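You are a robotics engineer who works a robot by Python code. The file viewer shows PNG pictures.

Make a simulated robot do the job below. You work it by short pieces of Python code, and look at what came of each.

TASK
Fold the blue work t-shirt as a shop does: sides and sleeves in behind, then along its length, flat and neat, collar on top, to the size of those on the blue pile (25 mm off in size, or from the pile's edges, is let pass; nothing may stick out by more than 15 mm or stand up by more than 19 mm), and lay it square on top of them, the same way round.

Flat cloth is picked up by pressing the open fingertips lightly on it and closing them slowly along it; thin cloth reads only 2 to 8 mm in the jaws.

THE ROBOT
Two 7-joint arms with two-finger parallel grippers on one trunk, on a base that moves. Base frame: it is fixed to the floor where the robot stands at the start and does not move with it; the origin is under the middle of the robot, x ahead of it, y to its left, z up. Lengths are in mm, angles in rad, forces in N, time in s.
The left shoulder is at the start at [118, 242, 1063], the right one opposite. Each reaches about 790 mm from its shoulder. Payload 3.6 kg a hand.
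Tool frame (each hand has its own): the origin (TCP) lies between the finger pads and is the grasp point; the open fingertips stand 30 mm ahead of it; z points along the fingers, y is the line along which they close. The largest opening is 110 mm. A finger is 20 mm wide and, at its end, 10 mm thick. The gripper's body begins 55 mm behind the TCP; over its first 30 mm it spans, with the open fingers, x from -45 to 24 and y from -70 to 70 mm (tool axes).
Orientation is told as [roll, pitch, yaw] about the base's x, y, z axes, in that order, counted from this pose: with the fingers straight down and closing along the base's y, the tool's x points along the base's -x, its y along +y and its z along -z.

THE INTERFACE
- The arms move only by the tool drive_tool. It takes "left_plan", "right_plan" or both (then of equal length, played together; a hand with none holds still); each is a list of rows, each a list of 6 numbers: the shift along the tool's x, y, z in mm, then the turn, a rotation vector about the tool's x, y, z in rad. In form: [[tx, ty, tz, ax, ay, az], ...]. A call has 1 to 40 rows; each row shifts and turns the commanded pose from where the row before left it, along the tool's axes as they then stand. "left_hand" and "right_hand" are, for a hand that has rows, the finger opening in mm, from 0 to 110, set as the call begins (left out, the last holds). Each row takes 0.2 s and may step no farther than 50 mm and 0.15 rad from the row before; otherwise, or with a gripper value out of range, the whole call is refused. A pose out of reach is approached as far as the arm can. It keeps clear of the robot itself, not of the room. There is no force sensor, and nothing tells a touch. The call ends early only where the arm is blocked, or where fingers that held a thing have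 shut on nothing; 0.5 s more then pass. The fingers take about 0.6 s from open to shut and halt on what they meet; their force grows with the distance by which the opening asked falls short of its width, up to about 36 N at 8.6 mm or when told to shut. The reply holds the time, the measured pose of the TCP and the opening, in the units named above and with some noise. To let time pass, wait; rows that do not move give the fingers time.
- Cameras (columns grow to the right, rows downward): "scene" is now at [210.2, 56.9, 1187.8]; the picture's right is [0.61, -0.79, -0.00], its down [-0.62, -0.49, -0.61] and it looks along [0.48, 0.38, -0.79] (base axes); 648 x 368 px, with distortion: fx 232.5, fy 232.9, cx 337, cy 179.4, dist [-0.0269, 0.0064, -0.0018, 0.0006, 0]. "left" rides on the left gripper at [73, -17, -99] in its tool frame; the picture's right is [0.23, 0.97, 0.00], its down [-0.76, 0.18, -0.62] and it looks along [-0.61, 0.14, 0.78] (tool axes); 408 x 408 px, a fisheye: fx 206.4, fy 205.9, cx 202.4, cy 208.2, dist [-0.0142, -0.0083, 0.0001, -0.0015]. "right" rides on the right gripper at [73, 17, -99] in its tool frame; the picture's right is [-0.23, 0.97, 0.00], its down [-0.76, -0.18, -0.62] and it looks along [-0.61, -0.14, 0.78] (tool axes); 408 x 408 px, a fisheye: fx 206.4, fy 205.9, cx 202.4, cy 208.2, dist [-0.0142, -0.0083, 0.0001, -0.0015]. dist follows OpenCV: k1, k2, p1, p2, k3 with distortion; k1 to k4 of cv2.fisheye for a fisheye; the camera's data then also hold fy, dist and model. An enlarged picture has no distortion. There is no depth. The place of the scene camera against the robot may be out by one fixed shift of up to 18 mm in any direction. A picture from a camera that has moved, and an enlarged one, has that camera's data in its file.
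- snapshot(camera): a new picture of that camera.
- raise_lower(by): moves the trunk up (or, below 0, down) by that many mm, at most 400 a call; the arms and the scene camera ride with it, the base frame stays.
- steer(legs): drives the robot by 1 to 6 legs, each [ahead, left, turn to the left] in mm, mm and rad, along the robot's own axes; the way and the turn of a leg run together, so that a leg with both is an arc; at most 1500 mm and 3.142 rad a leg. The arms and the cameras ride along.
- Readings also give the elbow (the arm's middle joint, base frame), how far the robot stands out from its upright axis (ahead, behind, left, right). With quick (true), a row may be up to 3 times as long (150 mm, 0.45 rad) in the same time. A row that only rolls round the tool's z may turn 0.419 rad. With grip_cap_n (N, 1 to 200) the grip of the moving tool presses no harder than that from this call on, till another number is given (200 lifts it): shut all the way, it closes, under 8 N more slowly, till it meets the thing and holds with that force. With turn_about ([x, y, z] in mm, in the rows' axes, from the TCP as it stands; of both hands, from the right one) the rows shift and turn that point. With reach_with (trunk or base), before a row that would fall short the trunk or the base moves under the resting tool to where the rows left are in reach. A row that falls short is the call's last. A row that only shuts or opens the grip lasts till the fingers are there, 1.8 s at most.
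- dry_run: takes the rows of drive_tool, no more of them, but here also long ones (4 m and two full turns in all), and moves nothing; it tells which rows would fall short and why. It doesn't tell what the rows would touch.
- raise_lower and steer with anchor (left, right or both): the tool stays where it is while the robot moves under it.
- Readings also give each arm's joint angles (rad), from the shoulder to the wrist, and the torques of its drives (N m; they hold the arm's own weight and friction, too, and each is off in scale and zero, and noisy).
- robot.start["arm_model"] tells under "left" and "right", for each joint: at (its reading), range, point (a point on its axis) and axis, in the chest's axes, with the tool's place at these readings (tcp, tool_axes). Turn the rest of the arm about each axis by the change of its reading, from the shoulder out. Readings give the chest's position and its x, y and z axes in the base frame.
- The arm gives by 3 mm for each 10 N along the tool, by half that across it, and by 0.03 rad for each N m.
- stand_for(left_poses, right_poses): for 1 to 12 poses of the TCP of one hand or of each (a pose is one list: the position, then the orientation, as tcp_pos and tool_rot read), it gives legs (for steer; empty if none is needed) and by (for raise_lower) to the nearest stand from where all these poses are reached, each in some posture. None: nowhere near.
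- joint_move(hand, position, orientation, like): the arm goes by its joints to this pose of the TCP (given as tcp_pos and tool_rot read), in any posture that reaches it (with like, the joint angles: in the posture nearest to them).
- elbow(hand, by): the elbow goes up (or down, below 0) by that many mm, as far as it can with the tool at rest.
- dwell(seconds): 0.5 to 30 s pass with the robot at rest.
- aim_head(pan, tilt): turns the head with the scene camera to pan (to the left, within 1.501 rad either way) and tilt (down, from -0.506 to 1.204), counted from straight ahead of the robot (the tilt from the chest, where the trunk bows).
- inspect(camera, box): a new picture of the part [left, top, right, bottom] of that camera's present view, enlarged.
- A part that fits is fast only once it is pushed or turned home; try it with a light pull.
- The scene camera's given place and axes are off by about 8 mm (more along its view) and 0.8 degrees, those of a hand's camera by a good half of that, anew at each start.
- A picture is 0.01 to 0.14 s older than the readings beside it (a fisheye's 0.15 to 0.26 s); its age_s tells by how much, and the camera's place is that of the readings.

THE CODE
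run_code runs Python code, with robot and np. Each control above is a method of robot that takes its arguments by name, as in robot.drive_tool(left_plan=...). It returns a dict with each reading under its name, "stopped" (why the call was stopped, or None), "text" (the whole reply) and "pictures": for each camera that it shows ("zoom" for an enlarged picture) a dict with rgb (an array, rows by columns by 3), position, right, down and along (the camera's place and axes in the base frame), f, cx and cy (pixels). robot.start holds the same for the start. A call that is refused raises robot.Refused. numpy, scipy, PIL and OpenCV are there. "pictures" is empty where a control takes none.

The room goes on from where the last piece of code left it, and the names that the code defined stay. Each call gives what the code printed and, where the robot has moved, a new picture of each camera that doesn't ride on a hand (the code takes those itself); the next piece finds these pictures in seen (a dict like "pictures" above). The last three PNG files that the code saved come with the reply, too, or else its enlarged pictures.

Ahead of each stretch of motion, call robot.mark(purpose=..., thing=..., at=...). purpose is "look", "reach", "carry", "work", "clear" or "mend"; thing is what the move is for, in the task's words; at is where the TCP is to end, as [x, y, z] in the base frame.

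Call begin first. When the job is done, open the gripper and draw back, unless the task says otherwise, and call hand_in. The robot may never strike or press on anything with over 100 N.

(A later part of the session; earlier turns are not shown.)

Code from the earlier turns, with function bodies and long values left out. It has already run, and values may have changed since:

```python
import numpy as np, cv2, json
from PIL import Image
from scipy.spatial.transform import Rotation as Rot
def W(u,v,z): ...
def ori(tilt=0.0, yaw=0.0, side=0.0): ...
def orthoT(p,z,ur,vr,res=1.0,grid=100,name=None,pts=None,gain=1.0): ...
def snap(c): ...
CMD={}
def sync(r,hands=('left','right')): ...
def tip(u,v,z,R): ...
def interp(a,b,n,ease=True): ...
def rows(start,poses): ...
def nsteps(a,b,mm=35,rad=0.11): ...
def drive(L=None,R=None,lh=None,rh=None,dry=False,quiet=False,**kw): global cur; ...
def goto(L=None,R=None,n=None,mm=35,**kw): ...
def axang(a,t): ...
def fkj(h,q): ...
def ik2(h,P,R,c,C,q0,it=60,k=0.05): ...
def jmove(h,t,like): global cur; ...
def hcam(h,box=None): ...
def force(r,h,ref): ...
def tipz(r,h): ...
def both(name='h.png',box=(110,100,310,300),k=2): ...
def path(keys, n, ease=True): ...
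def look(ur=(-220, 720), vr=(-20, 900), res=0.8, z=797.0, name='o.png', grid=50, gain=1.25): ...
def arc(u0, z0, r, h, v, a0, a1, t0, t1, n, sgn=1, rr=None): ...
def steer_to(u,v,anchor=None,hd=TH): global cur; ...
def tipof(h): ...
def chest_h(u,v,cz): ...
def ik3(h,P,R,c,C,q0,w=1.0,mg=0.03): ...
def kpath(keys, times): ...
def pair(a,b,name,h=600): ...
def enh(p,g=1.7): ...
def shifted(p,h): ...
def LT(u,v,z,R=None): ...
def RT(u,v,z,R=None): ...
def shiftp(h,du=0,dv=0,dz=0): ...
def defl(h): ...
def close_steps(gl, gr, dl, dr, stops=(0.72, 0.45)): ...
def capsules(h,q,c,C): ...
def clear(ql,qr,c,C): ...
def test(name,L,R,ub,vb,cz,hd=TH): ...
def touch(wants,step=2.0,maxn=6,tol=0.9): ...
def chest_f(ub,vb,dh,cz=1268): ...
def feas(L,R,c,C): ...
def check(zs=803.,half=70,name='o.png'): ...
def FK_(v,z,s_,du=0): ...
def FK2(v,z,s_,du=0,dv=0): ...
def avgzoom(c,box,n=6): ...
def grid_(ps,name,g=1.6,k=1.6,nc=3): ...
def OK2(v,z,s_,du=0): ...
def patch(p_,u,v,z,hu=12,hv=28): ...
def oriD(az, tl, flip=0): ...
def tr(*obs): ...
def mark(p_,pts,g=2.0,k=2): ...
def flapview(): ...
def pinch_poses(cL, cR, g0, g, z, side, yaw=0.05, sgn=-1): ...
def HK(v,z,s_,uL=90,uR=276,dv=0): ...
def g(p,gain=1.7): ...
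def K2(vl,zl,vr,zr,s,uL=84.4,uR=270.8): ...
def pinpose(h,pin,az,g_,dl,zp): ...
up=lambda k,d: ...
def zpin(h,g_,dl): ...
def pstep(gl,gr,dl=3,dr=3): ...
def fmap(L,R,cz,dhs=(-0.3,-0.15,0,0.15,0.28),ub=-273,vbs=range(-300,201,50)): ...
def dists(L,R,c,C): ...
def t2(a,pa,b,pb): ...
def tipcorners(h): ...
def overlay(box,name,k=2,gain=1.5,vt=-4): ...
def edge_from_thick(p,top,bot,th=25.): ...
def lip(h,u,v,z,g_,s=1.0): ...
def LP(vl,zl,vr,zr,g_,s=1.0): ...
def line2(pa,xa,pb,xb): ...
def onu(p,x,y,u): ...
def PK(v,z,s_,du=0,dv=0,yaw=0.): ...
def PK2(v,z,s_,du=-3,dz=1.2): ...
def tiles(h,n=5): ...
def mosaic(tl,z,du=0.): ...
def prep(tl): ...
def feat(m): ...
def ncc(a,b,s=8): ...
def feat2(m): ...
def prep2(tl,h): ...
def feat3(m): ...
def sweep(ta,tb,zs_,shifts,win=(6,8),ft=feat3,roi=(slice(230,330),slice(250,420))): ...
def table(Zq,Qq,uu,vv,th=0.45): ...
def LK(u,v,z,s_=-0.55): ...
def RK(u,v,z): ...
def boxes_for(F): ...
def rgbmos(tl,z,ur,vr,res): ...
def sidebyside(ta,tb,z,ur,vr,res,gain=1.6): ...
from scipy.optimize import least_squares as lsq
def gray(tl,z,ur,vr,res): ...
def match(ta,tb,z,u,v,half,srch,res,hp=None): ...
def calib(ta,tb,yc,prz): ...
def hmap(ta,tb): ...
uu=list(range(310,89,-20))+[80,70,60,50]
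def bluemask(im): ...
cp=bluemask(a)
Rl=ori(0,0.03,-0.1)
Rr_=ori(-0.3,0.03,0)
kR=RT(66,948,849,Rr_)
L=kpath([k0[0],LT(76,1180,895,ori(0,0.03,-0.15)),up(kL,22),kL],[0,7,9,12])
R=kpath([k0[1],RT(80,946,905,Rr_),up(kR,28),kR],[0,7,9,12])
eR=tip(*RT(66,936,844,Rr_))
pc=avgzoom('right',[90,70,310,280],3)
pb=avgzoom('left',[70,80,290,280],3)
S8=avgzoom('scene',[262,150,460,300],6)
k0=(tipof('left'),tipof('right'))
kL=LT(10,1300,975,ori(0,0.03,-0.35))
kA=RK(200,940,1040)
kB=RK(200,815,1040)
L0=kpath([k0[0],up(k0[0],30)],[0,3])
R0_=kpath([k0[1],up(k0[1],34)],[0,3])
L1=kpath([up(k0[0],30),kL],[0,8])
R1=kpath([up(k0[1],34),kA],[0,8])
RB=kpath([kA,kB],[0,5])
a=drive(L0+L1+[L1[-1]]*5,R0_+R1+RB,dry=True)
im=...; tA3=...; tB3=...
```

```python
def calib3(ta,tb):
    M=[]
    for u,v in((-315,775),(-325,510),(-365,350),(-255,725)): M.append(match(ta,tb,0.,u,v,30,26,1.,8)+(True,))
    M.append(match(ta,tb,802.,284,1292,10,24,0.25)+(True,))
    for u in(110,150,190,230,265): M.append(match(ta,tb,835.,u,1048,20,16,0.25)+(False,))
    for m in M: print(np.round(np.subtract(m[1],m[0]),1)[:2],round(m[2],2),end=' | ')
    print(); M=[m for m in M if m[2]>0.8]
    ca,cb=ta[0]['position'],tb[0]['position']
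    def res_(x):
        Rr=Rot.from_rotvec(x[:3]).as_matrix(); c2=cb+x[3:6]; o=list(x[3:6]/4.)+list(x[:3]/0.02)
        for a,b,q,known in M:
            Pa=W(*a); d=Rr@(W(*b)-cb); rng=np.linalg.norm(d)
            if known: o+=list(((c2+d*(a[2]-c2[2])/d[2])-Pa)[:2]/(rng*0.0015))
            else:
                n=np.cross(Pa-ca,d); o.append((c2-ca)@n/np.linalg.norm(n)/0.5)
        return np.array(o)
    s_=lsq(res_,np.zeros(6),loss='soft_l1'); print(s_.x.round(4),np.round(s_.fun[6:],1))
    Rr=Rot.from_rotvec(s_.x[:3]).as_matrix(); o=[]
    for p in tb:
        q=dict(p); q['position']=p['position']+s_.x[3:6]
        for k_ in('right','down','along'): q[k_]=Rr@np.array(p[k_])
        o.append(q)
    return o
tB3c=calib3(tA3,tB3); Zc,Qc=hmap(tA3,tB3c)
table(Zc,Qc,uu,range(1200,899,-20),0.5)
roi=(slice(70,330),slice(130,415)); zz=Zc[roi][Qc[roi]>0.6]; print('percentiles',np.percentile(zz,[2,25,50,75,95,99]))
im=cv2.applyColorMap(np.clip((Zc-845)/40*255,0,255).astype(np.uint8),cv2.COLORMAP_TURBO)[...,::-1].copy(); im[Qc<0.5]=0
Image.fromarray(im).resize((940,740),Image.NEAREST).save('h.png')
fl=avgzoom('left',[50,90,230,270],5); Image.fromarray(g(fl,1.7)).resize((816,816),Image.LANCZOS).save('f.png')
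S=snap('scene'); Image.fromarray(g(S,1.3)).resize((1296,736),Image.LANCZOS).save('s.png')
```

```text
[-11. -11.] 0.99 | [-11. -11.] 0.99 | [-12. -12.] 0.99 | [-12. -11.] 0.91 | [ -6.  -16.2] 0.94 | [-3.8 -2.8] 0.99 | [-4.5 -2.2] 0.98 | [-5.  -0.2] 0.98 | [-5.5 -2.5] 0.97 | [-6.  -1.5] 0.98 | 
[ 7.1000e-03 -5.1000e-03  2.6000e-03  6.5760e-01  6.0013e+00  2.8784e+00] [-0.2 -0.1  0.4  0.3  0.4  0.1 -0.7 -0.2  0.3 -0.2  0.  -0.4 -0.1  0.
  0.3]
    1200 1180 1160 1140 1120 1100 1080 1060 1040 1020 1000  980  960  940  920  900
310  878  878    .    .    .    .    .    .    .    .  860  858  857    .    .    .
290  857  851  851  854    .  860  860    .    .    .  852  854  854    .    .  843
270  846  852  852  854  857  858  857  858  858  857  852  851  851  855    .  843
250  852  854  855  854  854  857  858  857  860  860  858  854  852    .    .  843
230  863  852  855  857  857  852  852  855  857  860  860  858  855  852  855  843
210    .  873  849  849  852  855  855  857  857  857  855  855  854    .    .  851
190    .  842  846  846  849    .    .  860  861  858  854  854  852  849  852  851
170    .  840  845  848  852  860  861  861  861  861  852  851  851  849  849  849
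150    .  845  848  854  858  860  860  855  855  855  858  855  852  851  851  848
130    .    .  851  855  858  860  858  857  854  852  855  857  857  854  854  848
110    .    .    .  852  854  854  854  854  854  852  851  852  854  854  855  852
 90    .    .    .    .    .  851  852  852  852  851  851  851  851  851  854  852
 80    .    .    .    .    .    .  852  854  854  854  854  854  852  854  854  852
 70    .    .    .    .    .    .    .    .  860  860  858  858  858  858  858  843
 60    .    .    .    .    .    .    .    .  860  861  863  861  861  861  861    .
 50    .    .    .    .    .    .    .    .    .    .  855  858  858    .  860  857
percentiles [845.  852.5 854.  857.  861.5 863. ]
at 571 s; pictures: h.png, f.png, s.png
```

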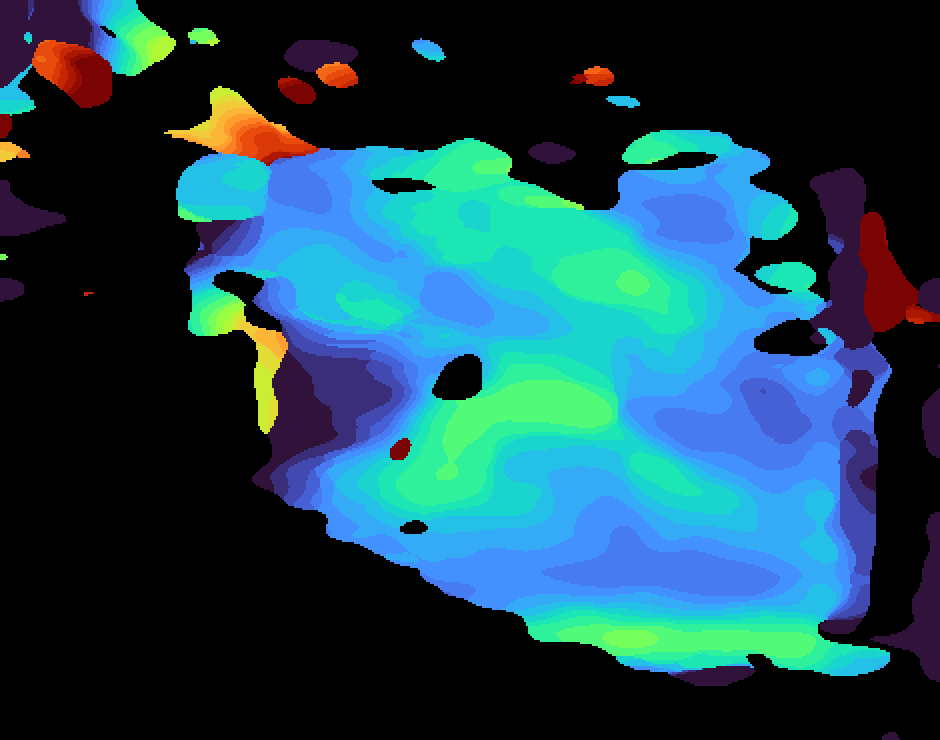

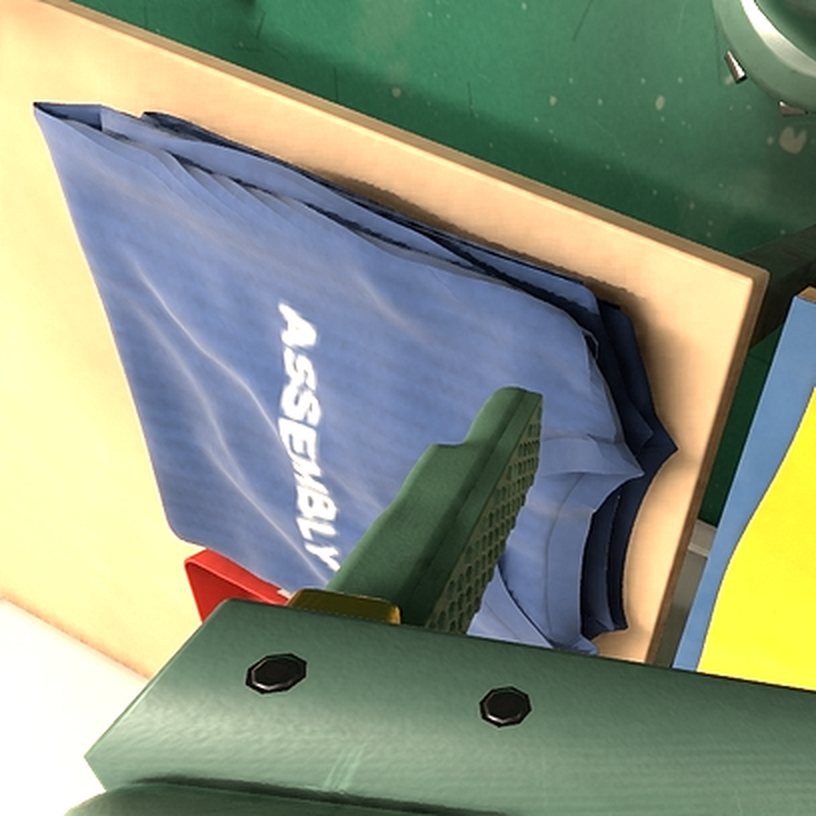

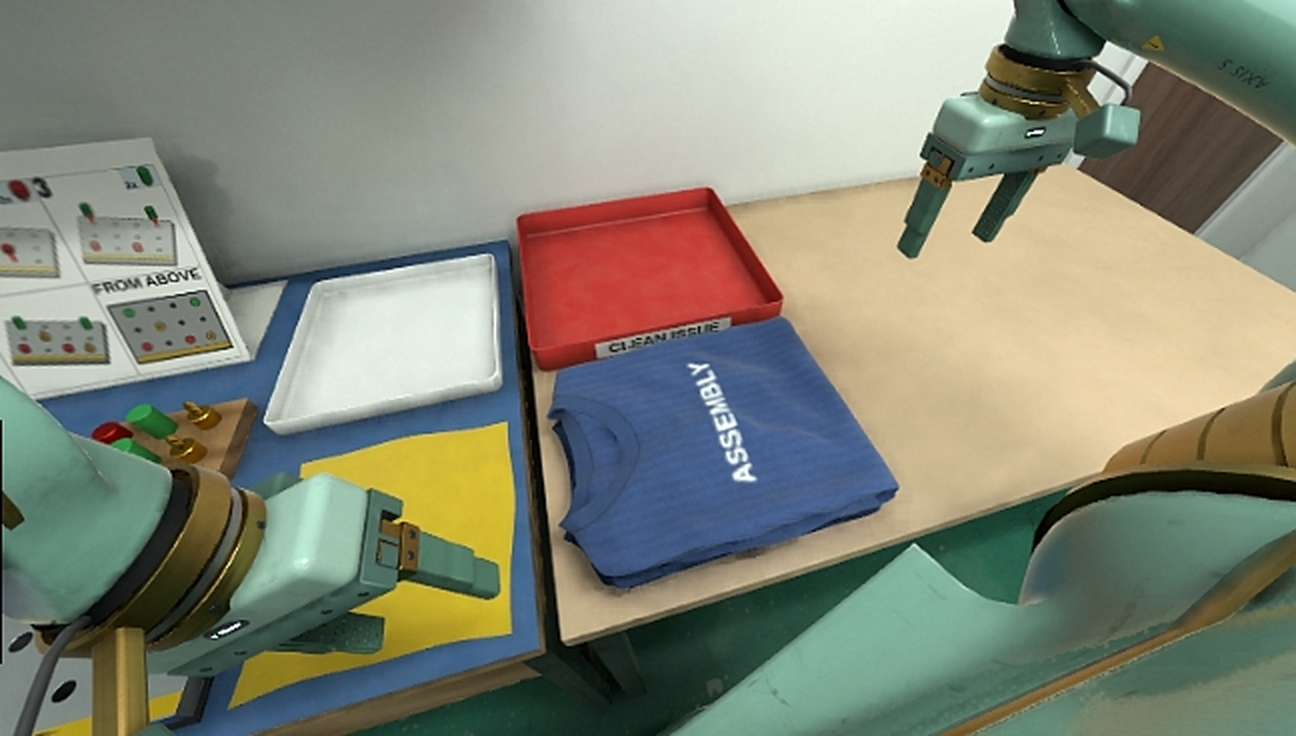

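Request:
hand_in()

```text
Handed in.
```

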